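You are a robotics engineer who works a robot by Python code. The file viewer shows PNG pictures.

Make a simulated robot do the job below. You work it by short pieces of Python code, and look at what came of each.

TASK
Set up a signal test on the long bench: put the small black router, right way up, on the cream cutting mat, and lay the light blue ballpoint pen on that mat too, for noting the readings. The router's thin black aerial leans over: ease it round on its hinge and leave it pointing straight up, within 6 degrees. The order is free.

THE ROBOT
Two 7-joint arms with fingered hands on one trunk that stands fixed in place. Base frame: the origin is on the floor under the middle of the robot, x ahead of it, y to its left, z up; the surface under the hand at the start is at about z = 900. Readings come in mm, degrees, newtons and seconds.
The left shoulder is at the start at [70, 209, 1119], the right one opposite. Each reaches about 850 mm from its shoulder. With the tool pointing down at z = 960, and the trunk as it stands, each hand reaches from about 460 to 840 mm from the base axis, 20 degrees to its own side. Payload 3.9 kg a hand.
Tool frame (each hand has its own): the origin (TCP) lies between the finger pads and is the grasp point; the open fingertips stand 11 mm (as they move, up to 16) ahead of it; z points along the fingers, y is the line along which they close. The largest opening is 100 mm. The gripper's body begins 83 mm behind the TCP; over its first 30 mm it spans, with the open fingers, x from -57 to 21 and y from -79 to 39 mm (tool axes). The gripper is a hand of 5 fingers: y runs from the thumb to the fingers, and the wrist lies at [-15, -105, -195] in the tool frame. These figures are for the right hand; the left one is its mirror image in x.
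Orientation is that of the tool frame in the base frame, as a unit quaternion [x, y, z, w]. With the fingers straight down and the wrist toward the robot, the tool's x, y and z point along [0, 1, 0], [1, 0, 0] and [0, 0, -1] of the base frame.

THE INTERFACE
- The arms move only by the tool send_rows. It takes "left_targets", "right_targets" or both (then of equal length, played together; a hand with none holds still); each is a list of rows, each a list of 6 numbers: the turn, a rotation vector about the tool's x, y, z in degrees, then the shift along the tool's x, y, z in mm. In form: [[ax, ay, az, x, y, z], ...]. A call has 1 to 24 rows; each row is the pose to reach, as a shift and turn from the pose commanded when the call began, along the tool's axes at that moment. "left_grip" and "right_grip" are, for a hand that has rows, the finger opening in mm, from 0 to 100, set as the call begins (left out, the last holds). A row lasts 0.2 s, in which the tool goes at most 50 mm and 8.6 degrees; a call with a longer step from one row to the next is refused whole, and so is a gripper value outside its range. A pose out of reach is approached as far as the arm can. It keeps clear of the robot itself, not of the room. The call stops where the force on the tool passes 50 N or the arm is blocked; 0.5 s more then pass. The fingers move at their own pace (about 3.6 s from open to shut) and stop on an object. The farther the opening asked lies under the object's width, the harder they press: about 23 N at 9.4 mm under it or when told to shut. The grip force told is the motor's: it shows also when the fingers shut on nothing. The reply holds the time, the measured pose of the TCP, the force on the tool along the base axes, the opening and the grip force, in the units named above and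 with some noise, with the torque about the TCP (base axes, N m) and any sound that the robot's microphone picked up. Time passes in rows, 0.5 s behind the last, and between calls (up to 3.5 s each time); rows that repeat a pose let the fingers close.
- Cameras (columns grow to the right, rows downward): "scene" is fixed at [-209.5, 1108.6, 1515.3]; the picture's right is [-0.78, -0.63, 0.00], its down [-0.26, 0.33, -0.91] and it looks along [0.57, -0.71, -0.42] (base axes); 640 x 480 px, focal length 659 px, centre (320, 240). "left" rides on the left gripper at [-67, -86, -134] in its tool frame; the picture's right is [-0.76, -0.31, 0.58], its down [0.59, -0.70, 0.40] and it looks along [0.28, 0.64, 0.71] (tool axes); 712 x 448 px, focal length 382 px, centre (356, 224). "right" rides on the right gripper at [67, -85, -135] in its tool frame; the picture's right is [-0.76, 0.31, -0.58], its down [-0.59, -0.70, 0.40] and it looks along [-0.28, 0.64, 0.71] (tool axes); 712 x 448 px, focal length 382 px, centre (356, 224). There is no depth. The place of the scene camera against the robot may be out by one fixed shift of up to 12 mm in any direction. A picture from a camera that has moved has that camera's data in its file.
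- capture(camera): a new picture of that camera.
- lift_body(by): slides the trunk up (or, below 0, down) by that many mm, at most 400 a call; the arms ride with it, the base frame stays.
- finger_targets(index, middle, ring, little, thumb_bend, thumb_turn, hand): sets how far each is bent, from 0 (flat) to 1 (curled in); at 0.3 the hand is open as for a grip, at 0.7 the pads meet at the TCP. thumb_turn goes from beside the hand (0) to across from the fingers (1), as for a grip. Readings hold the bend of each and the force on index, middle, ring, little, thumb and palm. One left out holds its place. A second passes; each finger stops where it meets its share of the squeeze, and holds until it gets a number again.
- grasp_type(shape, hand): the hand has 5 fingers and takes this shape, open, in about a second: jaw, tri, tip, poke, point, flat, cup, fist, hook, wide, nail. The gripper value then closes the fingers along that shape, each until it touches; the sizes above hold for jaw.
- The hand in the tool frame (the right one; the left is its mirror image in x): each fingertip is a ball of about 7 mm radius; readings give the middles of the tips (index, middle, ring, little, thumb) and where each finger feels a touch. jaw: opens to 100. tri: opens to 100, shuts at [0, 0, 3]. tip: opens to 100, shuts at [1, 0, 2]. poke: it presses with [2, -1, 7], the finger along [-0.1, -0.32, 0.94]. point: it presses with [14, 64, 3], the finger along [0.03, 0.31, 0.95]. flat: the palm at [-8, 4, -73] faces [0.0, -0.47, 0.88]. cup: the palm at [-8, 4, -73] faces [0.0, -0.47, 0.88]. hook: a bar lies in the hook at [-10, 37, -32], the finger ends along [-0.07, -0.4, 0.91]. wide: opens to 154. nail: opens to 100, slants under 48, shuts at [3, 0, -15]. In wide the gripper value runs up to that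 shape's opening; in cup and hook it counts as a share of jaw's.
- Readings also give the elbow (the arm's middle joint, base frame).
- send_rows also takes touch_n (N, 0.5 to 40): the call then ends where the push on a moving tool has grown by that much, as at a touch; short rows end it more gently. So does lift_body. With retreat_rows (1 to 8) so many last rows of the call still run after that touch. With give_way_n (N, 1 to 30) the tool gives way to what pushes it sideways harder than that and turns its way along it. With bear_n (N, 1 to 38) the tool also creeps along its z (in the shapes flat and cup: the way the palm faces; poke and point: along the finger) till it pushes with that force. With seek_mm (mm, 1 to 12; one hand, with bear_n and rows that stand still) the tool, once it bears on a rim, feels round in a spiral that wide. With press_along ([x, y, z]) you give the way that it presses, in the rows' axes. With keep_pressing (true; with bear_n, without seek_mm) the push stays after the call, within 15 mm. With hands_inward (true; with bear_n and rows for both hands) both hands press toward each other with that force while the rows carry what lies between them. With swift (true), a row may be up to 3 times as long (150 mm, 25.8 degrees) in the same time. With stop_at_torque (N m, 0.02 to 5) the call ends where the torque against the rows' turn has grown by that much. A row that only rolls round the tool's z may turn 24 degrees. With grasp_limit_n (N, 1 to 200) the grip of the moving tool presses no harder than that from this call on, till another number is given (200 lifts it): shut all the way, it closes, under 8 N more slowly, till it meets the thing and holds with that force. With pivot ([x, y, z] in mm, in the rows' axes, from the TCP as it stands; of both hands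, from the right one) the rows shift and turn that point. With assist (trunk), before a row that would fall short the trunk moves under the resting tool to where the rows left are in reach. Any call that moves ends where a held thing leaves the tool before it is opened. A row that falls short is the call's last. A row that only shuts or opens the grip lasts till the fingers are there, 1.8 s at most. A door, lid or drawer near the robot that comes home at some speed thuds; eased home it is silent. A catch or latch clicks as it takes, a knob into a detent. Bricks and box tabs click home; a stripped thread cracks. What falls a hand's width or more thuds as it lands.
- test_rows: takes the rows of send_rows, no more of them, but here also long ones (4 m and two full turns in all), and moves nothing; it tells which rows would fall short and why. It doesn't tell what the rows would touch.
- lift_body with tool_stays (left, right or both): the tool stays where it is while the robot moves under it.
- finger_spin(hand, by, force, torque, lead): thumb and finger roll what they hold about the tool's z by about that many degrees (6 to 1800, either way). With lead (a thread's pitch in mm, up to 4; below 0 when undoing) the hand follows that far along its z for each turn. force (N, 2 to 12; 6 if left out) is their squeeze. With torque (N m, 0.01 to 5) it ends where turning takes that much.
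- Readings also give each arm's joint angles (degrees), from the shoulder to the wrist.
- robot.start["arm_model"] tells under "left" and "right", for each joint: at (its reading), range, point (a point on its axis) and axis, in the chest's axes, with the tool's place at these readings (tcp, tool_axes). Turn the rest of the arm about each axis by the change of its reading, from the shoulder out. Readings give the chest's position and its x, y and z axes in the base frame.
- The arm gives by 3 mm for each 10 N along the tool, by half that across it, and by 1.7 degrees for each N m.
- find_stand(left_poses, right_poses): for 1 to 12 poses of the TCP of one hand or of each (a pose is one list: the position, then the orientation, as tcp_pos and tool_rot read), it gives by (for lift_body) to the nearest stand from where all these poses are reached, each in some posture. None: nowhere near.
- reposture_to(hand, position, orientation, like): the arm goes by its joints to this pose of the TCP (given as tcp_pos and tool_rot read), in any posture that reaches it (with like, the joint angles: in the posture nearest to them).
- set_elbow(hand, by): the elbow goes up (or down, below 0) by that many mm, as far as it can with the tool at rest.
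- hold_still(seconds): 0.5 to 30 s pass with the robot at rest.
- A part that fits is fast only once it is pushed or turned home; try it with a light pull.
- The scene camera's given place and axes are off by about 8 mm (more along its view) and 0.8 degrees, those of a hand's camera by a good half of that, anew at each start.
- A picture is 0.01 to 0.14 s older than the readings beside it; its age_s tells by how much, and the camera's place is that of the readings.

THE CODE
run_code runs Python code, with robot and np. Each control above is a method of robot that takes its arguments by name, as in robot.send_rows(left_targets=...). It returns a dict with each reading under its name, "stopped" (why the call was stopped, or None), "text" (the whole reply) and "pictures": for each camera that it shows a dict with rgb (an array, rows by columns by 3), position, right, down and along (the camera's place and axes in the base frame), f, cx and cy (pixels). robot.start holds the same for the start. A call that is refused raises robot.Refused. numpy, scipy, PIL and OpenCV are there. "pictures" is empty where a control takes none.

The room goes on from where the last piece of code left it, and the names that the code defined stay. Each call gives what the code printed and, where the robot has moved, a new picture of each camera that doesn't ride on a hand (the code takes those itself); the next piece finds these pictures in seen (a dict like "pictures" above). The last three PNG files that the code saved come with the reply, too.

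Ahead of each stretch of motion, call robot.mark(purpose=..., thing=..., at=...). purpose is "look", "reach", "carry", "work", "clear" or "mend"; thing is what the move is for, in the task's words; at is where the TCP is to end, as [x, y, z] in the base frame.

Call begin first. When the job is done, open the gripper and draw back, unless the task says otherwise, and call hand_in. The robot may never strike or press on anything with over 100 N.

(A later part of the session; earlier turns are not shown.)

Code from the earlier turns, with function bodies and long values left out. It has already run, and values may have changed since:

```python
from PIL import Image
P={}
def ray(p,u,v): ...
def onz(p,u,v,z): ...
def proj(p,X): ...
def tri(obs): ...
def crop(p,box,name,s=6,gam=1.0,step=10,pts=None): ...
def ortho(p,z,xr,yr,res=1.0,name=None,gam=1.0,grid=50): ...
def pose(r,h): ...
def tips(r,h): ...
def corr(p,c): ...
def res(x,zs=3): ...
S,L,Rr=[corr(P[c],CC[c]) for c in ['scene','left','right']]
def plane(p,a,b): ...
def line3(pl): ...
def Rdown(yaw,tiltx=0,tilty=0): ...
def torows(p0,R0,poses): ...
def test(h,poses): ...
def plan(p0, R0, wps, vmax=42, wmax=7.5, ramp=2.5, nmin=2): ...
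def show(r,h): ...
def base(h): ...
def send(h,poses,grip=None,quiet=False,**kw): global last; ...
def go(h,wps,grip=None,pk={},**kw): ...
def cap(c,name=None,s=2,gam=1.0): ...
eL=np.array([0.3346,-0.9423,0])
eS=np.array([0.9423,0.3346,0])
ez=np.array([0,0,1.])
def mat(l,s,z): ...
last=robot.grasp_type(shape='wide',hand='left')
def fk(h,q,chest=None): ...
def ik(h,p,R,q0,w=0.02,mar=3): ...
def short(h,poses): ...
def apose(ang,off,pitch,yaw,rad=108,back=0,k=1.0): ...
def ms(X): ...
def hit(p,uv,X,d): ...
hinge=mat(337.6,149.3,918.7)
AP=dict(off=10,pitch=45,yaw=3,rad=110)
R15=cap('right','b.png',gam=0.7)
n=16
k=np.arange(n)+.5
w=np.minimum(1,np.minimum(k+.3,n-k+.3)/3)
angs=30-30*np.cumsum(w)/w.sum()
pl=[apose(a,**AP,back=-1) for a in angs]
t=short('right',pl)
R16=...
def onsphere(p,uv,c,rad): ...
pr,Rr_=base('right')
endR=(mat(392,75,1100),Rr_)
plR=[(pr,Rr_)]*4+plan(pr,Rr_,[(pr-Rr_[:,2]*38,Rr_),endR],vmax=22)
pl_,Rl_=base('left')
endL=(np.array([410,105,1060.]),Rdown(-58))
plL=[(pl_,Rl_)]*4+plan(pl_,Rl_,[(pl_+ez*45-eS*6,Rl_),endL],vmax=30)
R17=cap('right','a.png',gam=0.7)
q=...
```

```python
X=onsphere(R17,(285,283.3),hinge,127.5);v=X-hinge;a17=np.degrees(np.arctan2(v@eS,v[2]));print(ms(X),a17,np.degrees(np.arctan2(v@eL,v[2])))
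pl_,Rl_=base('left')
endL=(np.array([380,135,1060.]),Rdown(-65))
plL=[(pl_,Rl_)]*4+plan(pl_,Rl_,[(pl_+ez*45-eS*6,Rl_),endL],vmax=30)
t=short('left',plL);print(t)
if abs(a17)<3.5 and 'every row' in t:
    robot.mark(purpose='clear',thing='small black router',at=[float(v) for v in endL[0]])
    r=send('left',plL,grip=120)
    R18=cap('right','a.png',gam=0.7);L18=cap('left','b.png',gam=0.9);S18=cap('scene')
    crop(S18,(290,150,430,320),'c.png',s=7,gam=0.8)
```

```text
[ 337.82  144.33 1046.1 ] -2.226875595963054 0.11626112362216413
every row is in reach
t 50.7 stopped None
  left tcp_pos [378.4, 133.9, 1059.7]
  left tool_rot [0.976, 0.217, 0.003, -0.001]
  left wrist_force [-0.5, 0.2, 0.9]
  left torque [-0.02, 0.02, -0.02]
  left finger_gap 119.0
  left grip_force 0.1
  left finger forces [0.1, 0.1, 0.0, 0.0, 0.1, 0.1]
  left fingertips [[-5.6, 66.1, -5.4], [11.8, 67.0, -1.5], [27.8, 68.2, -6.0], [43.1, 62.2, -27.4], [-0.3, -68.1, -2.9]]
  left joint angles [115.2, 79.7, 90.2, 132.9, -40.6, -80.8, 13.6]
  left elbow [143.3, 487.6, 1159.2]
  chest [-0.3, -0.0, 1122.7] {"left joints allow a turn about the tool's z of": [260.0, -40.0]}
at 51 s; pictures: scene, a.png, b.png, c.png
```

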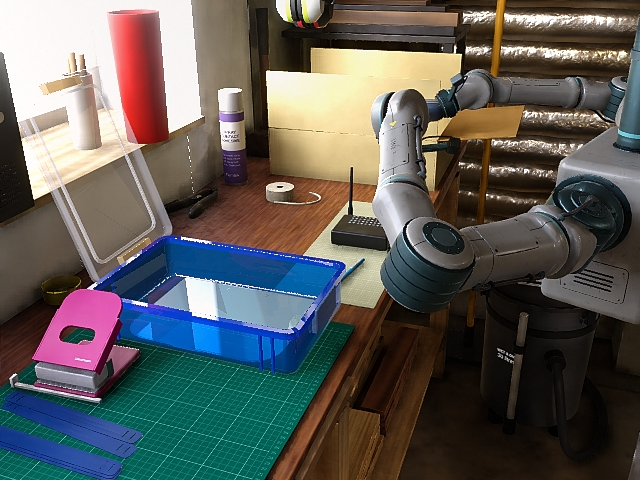

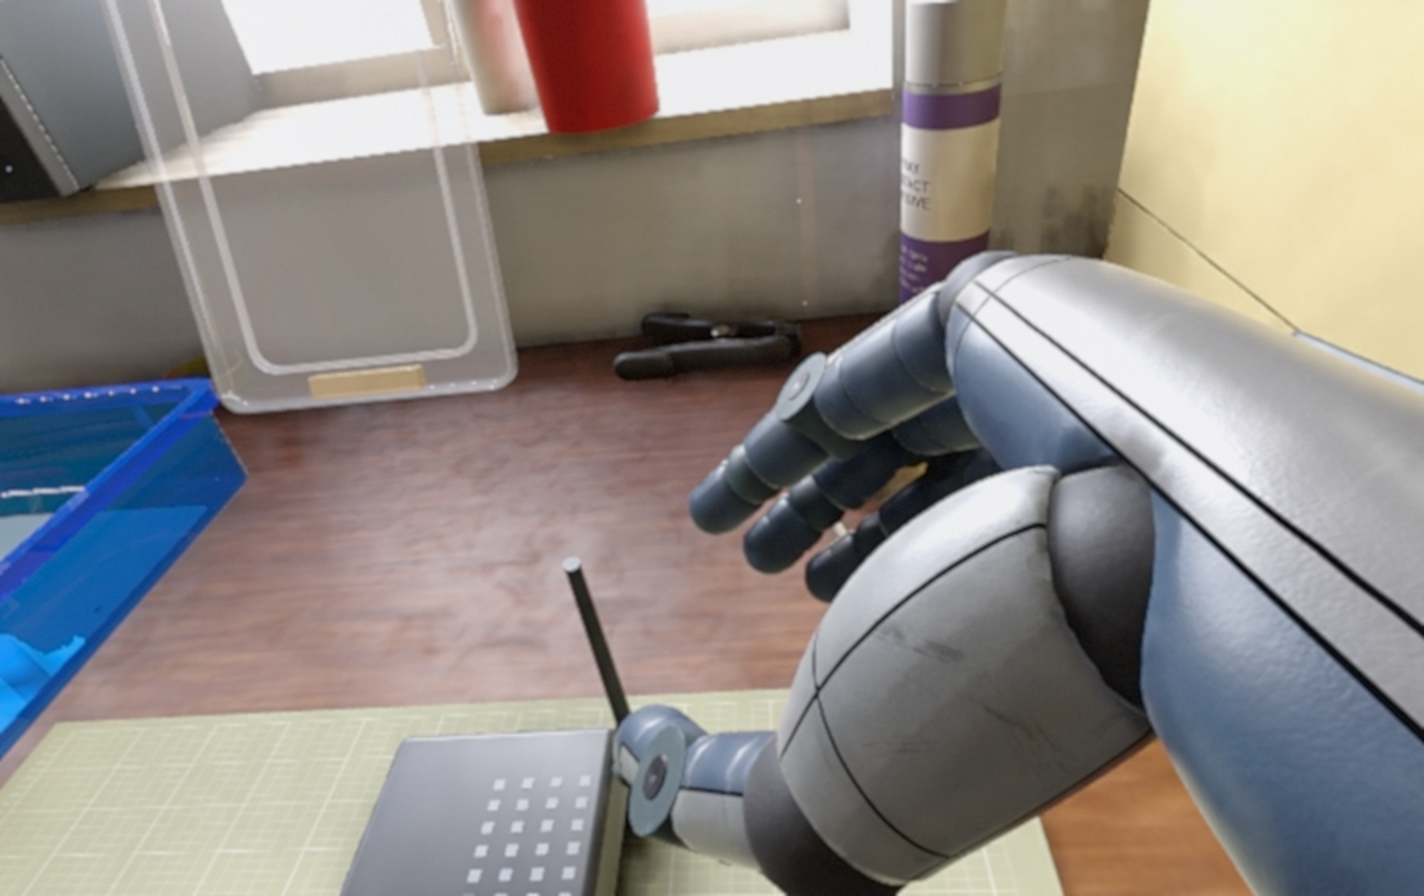

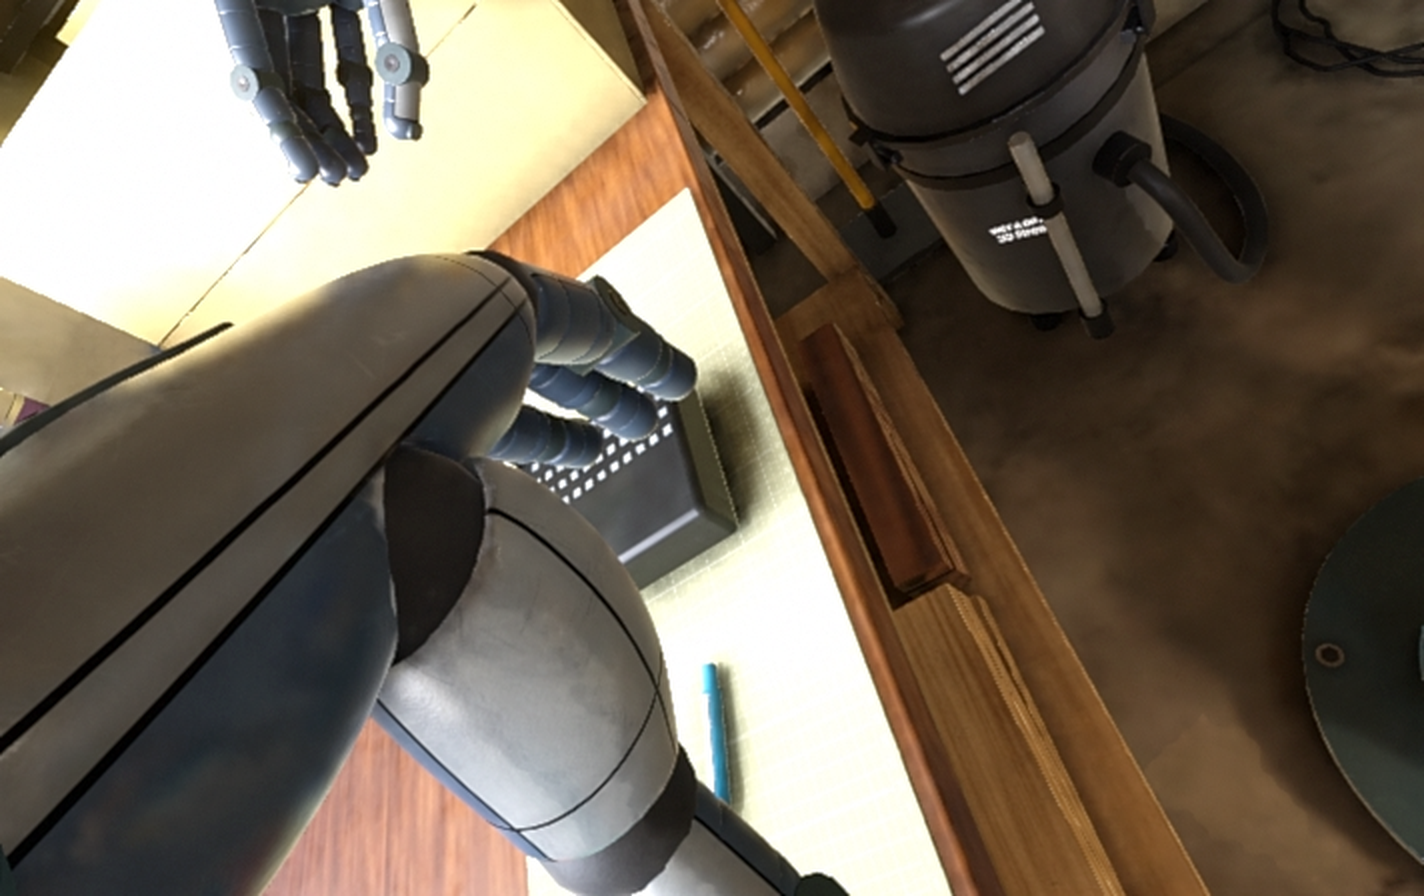

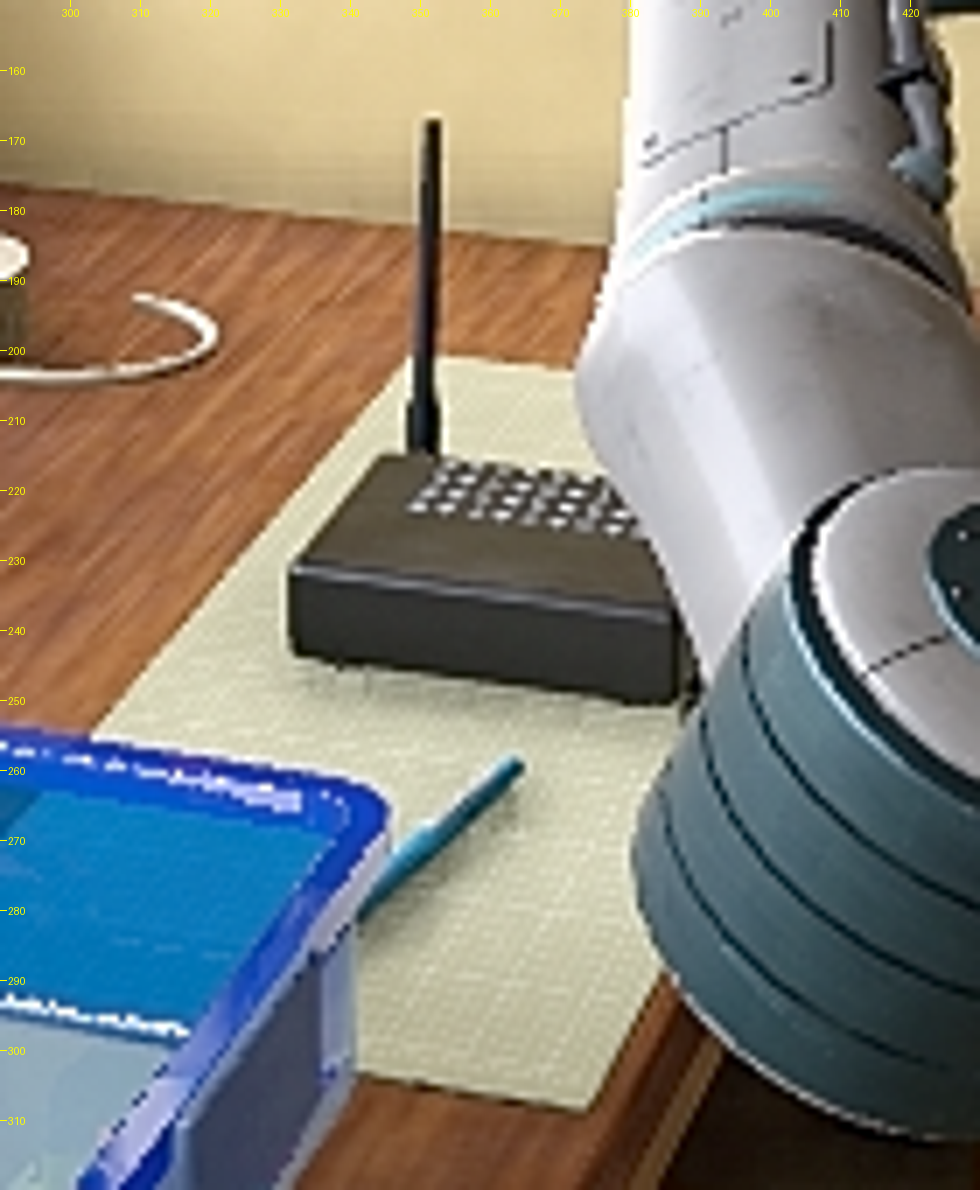

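```python
X,d,a,b=line3([plane(S18,(351.6,167.5),(350.4,213)),plane(R18,(286,282.5),(310,355))])
print('lean',np.degrees(np.arccos(d[2])),ms(X))
a=np.hstack([P['scene']['rgb'],S18['rgb'],np.clip(np.abs(P['scene']['rgb'].astype(int)-S18['rgb'])*3,0,255).astype(np.uint8)])
Image.fromarray(a).save('a.png')
```

```text
lean 0.6620708675322597 [336.45 148.98 935.  ]
at 51 s; pictures: a.png
```

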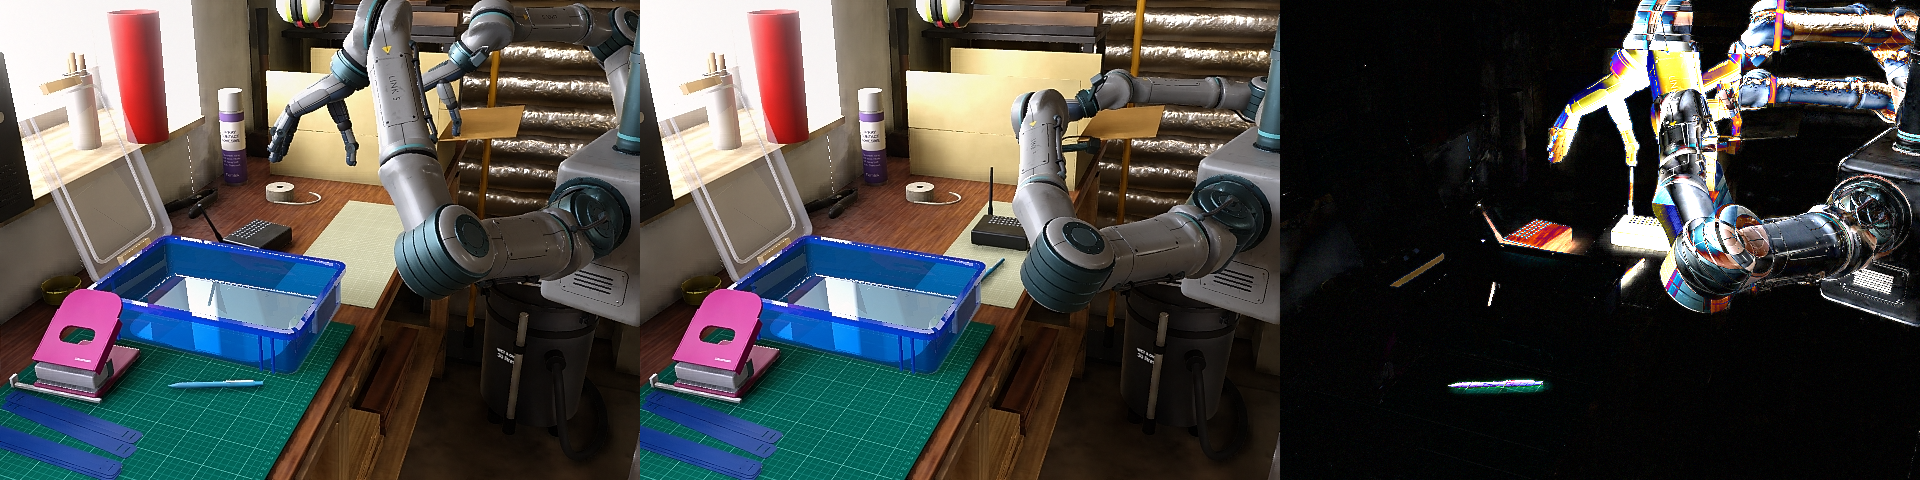

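```python
crop(S,(80,200,240,320),'a.png',s=6);crop(S18,(80,200,240,320),'b.png',s=6)
```

```text
at 51 s; pictures: a.png, b.png
```

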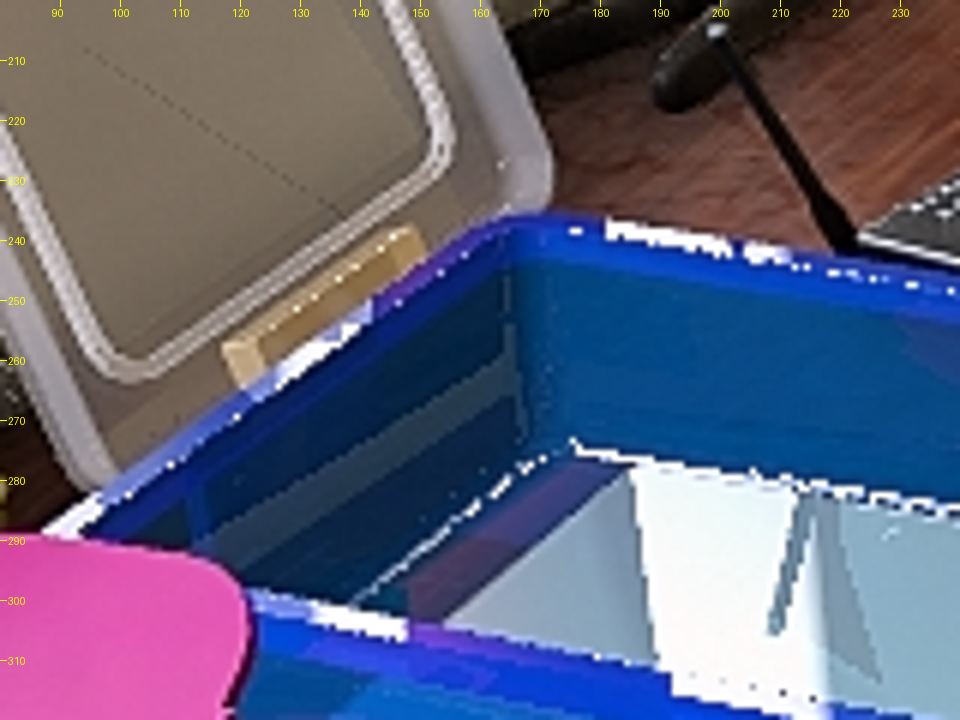

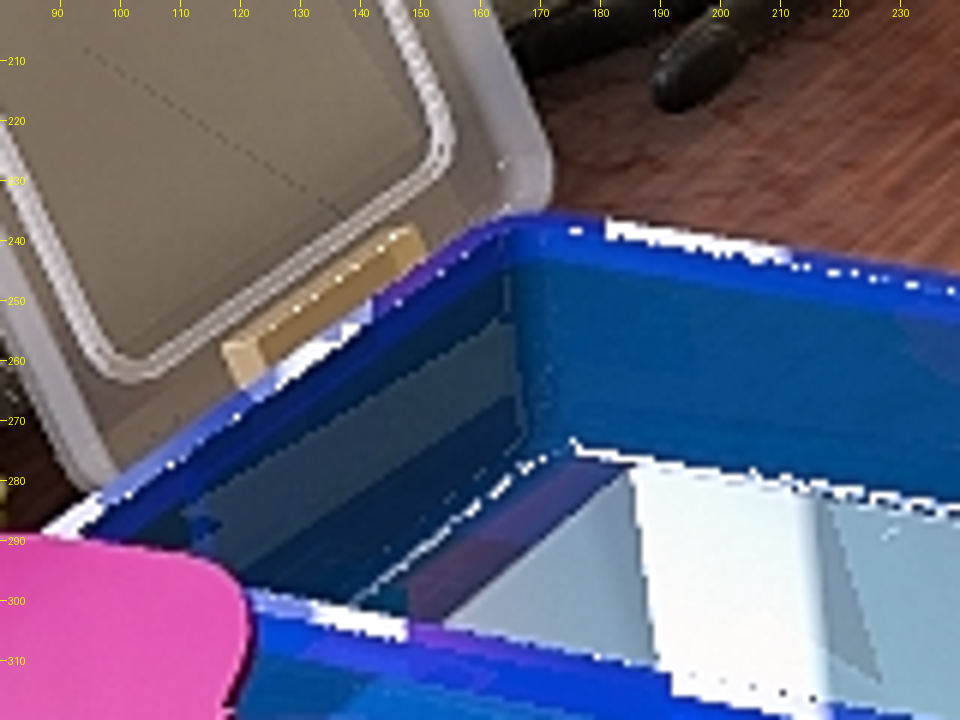

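Request:
hand_in()

```text
Handed in.
```

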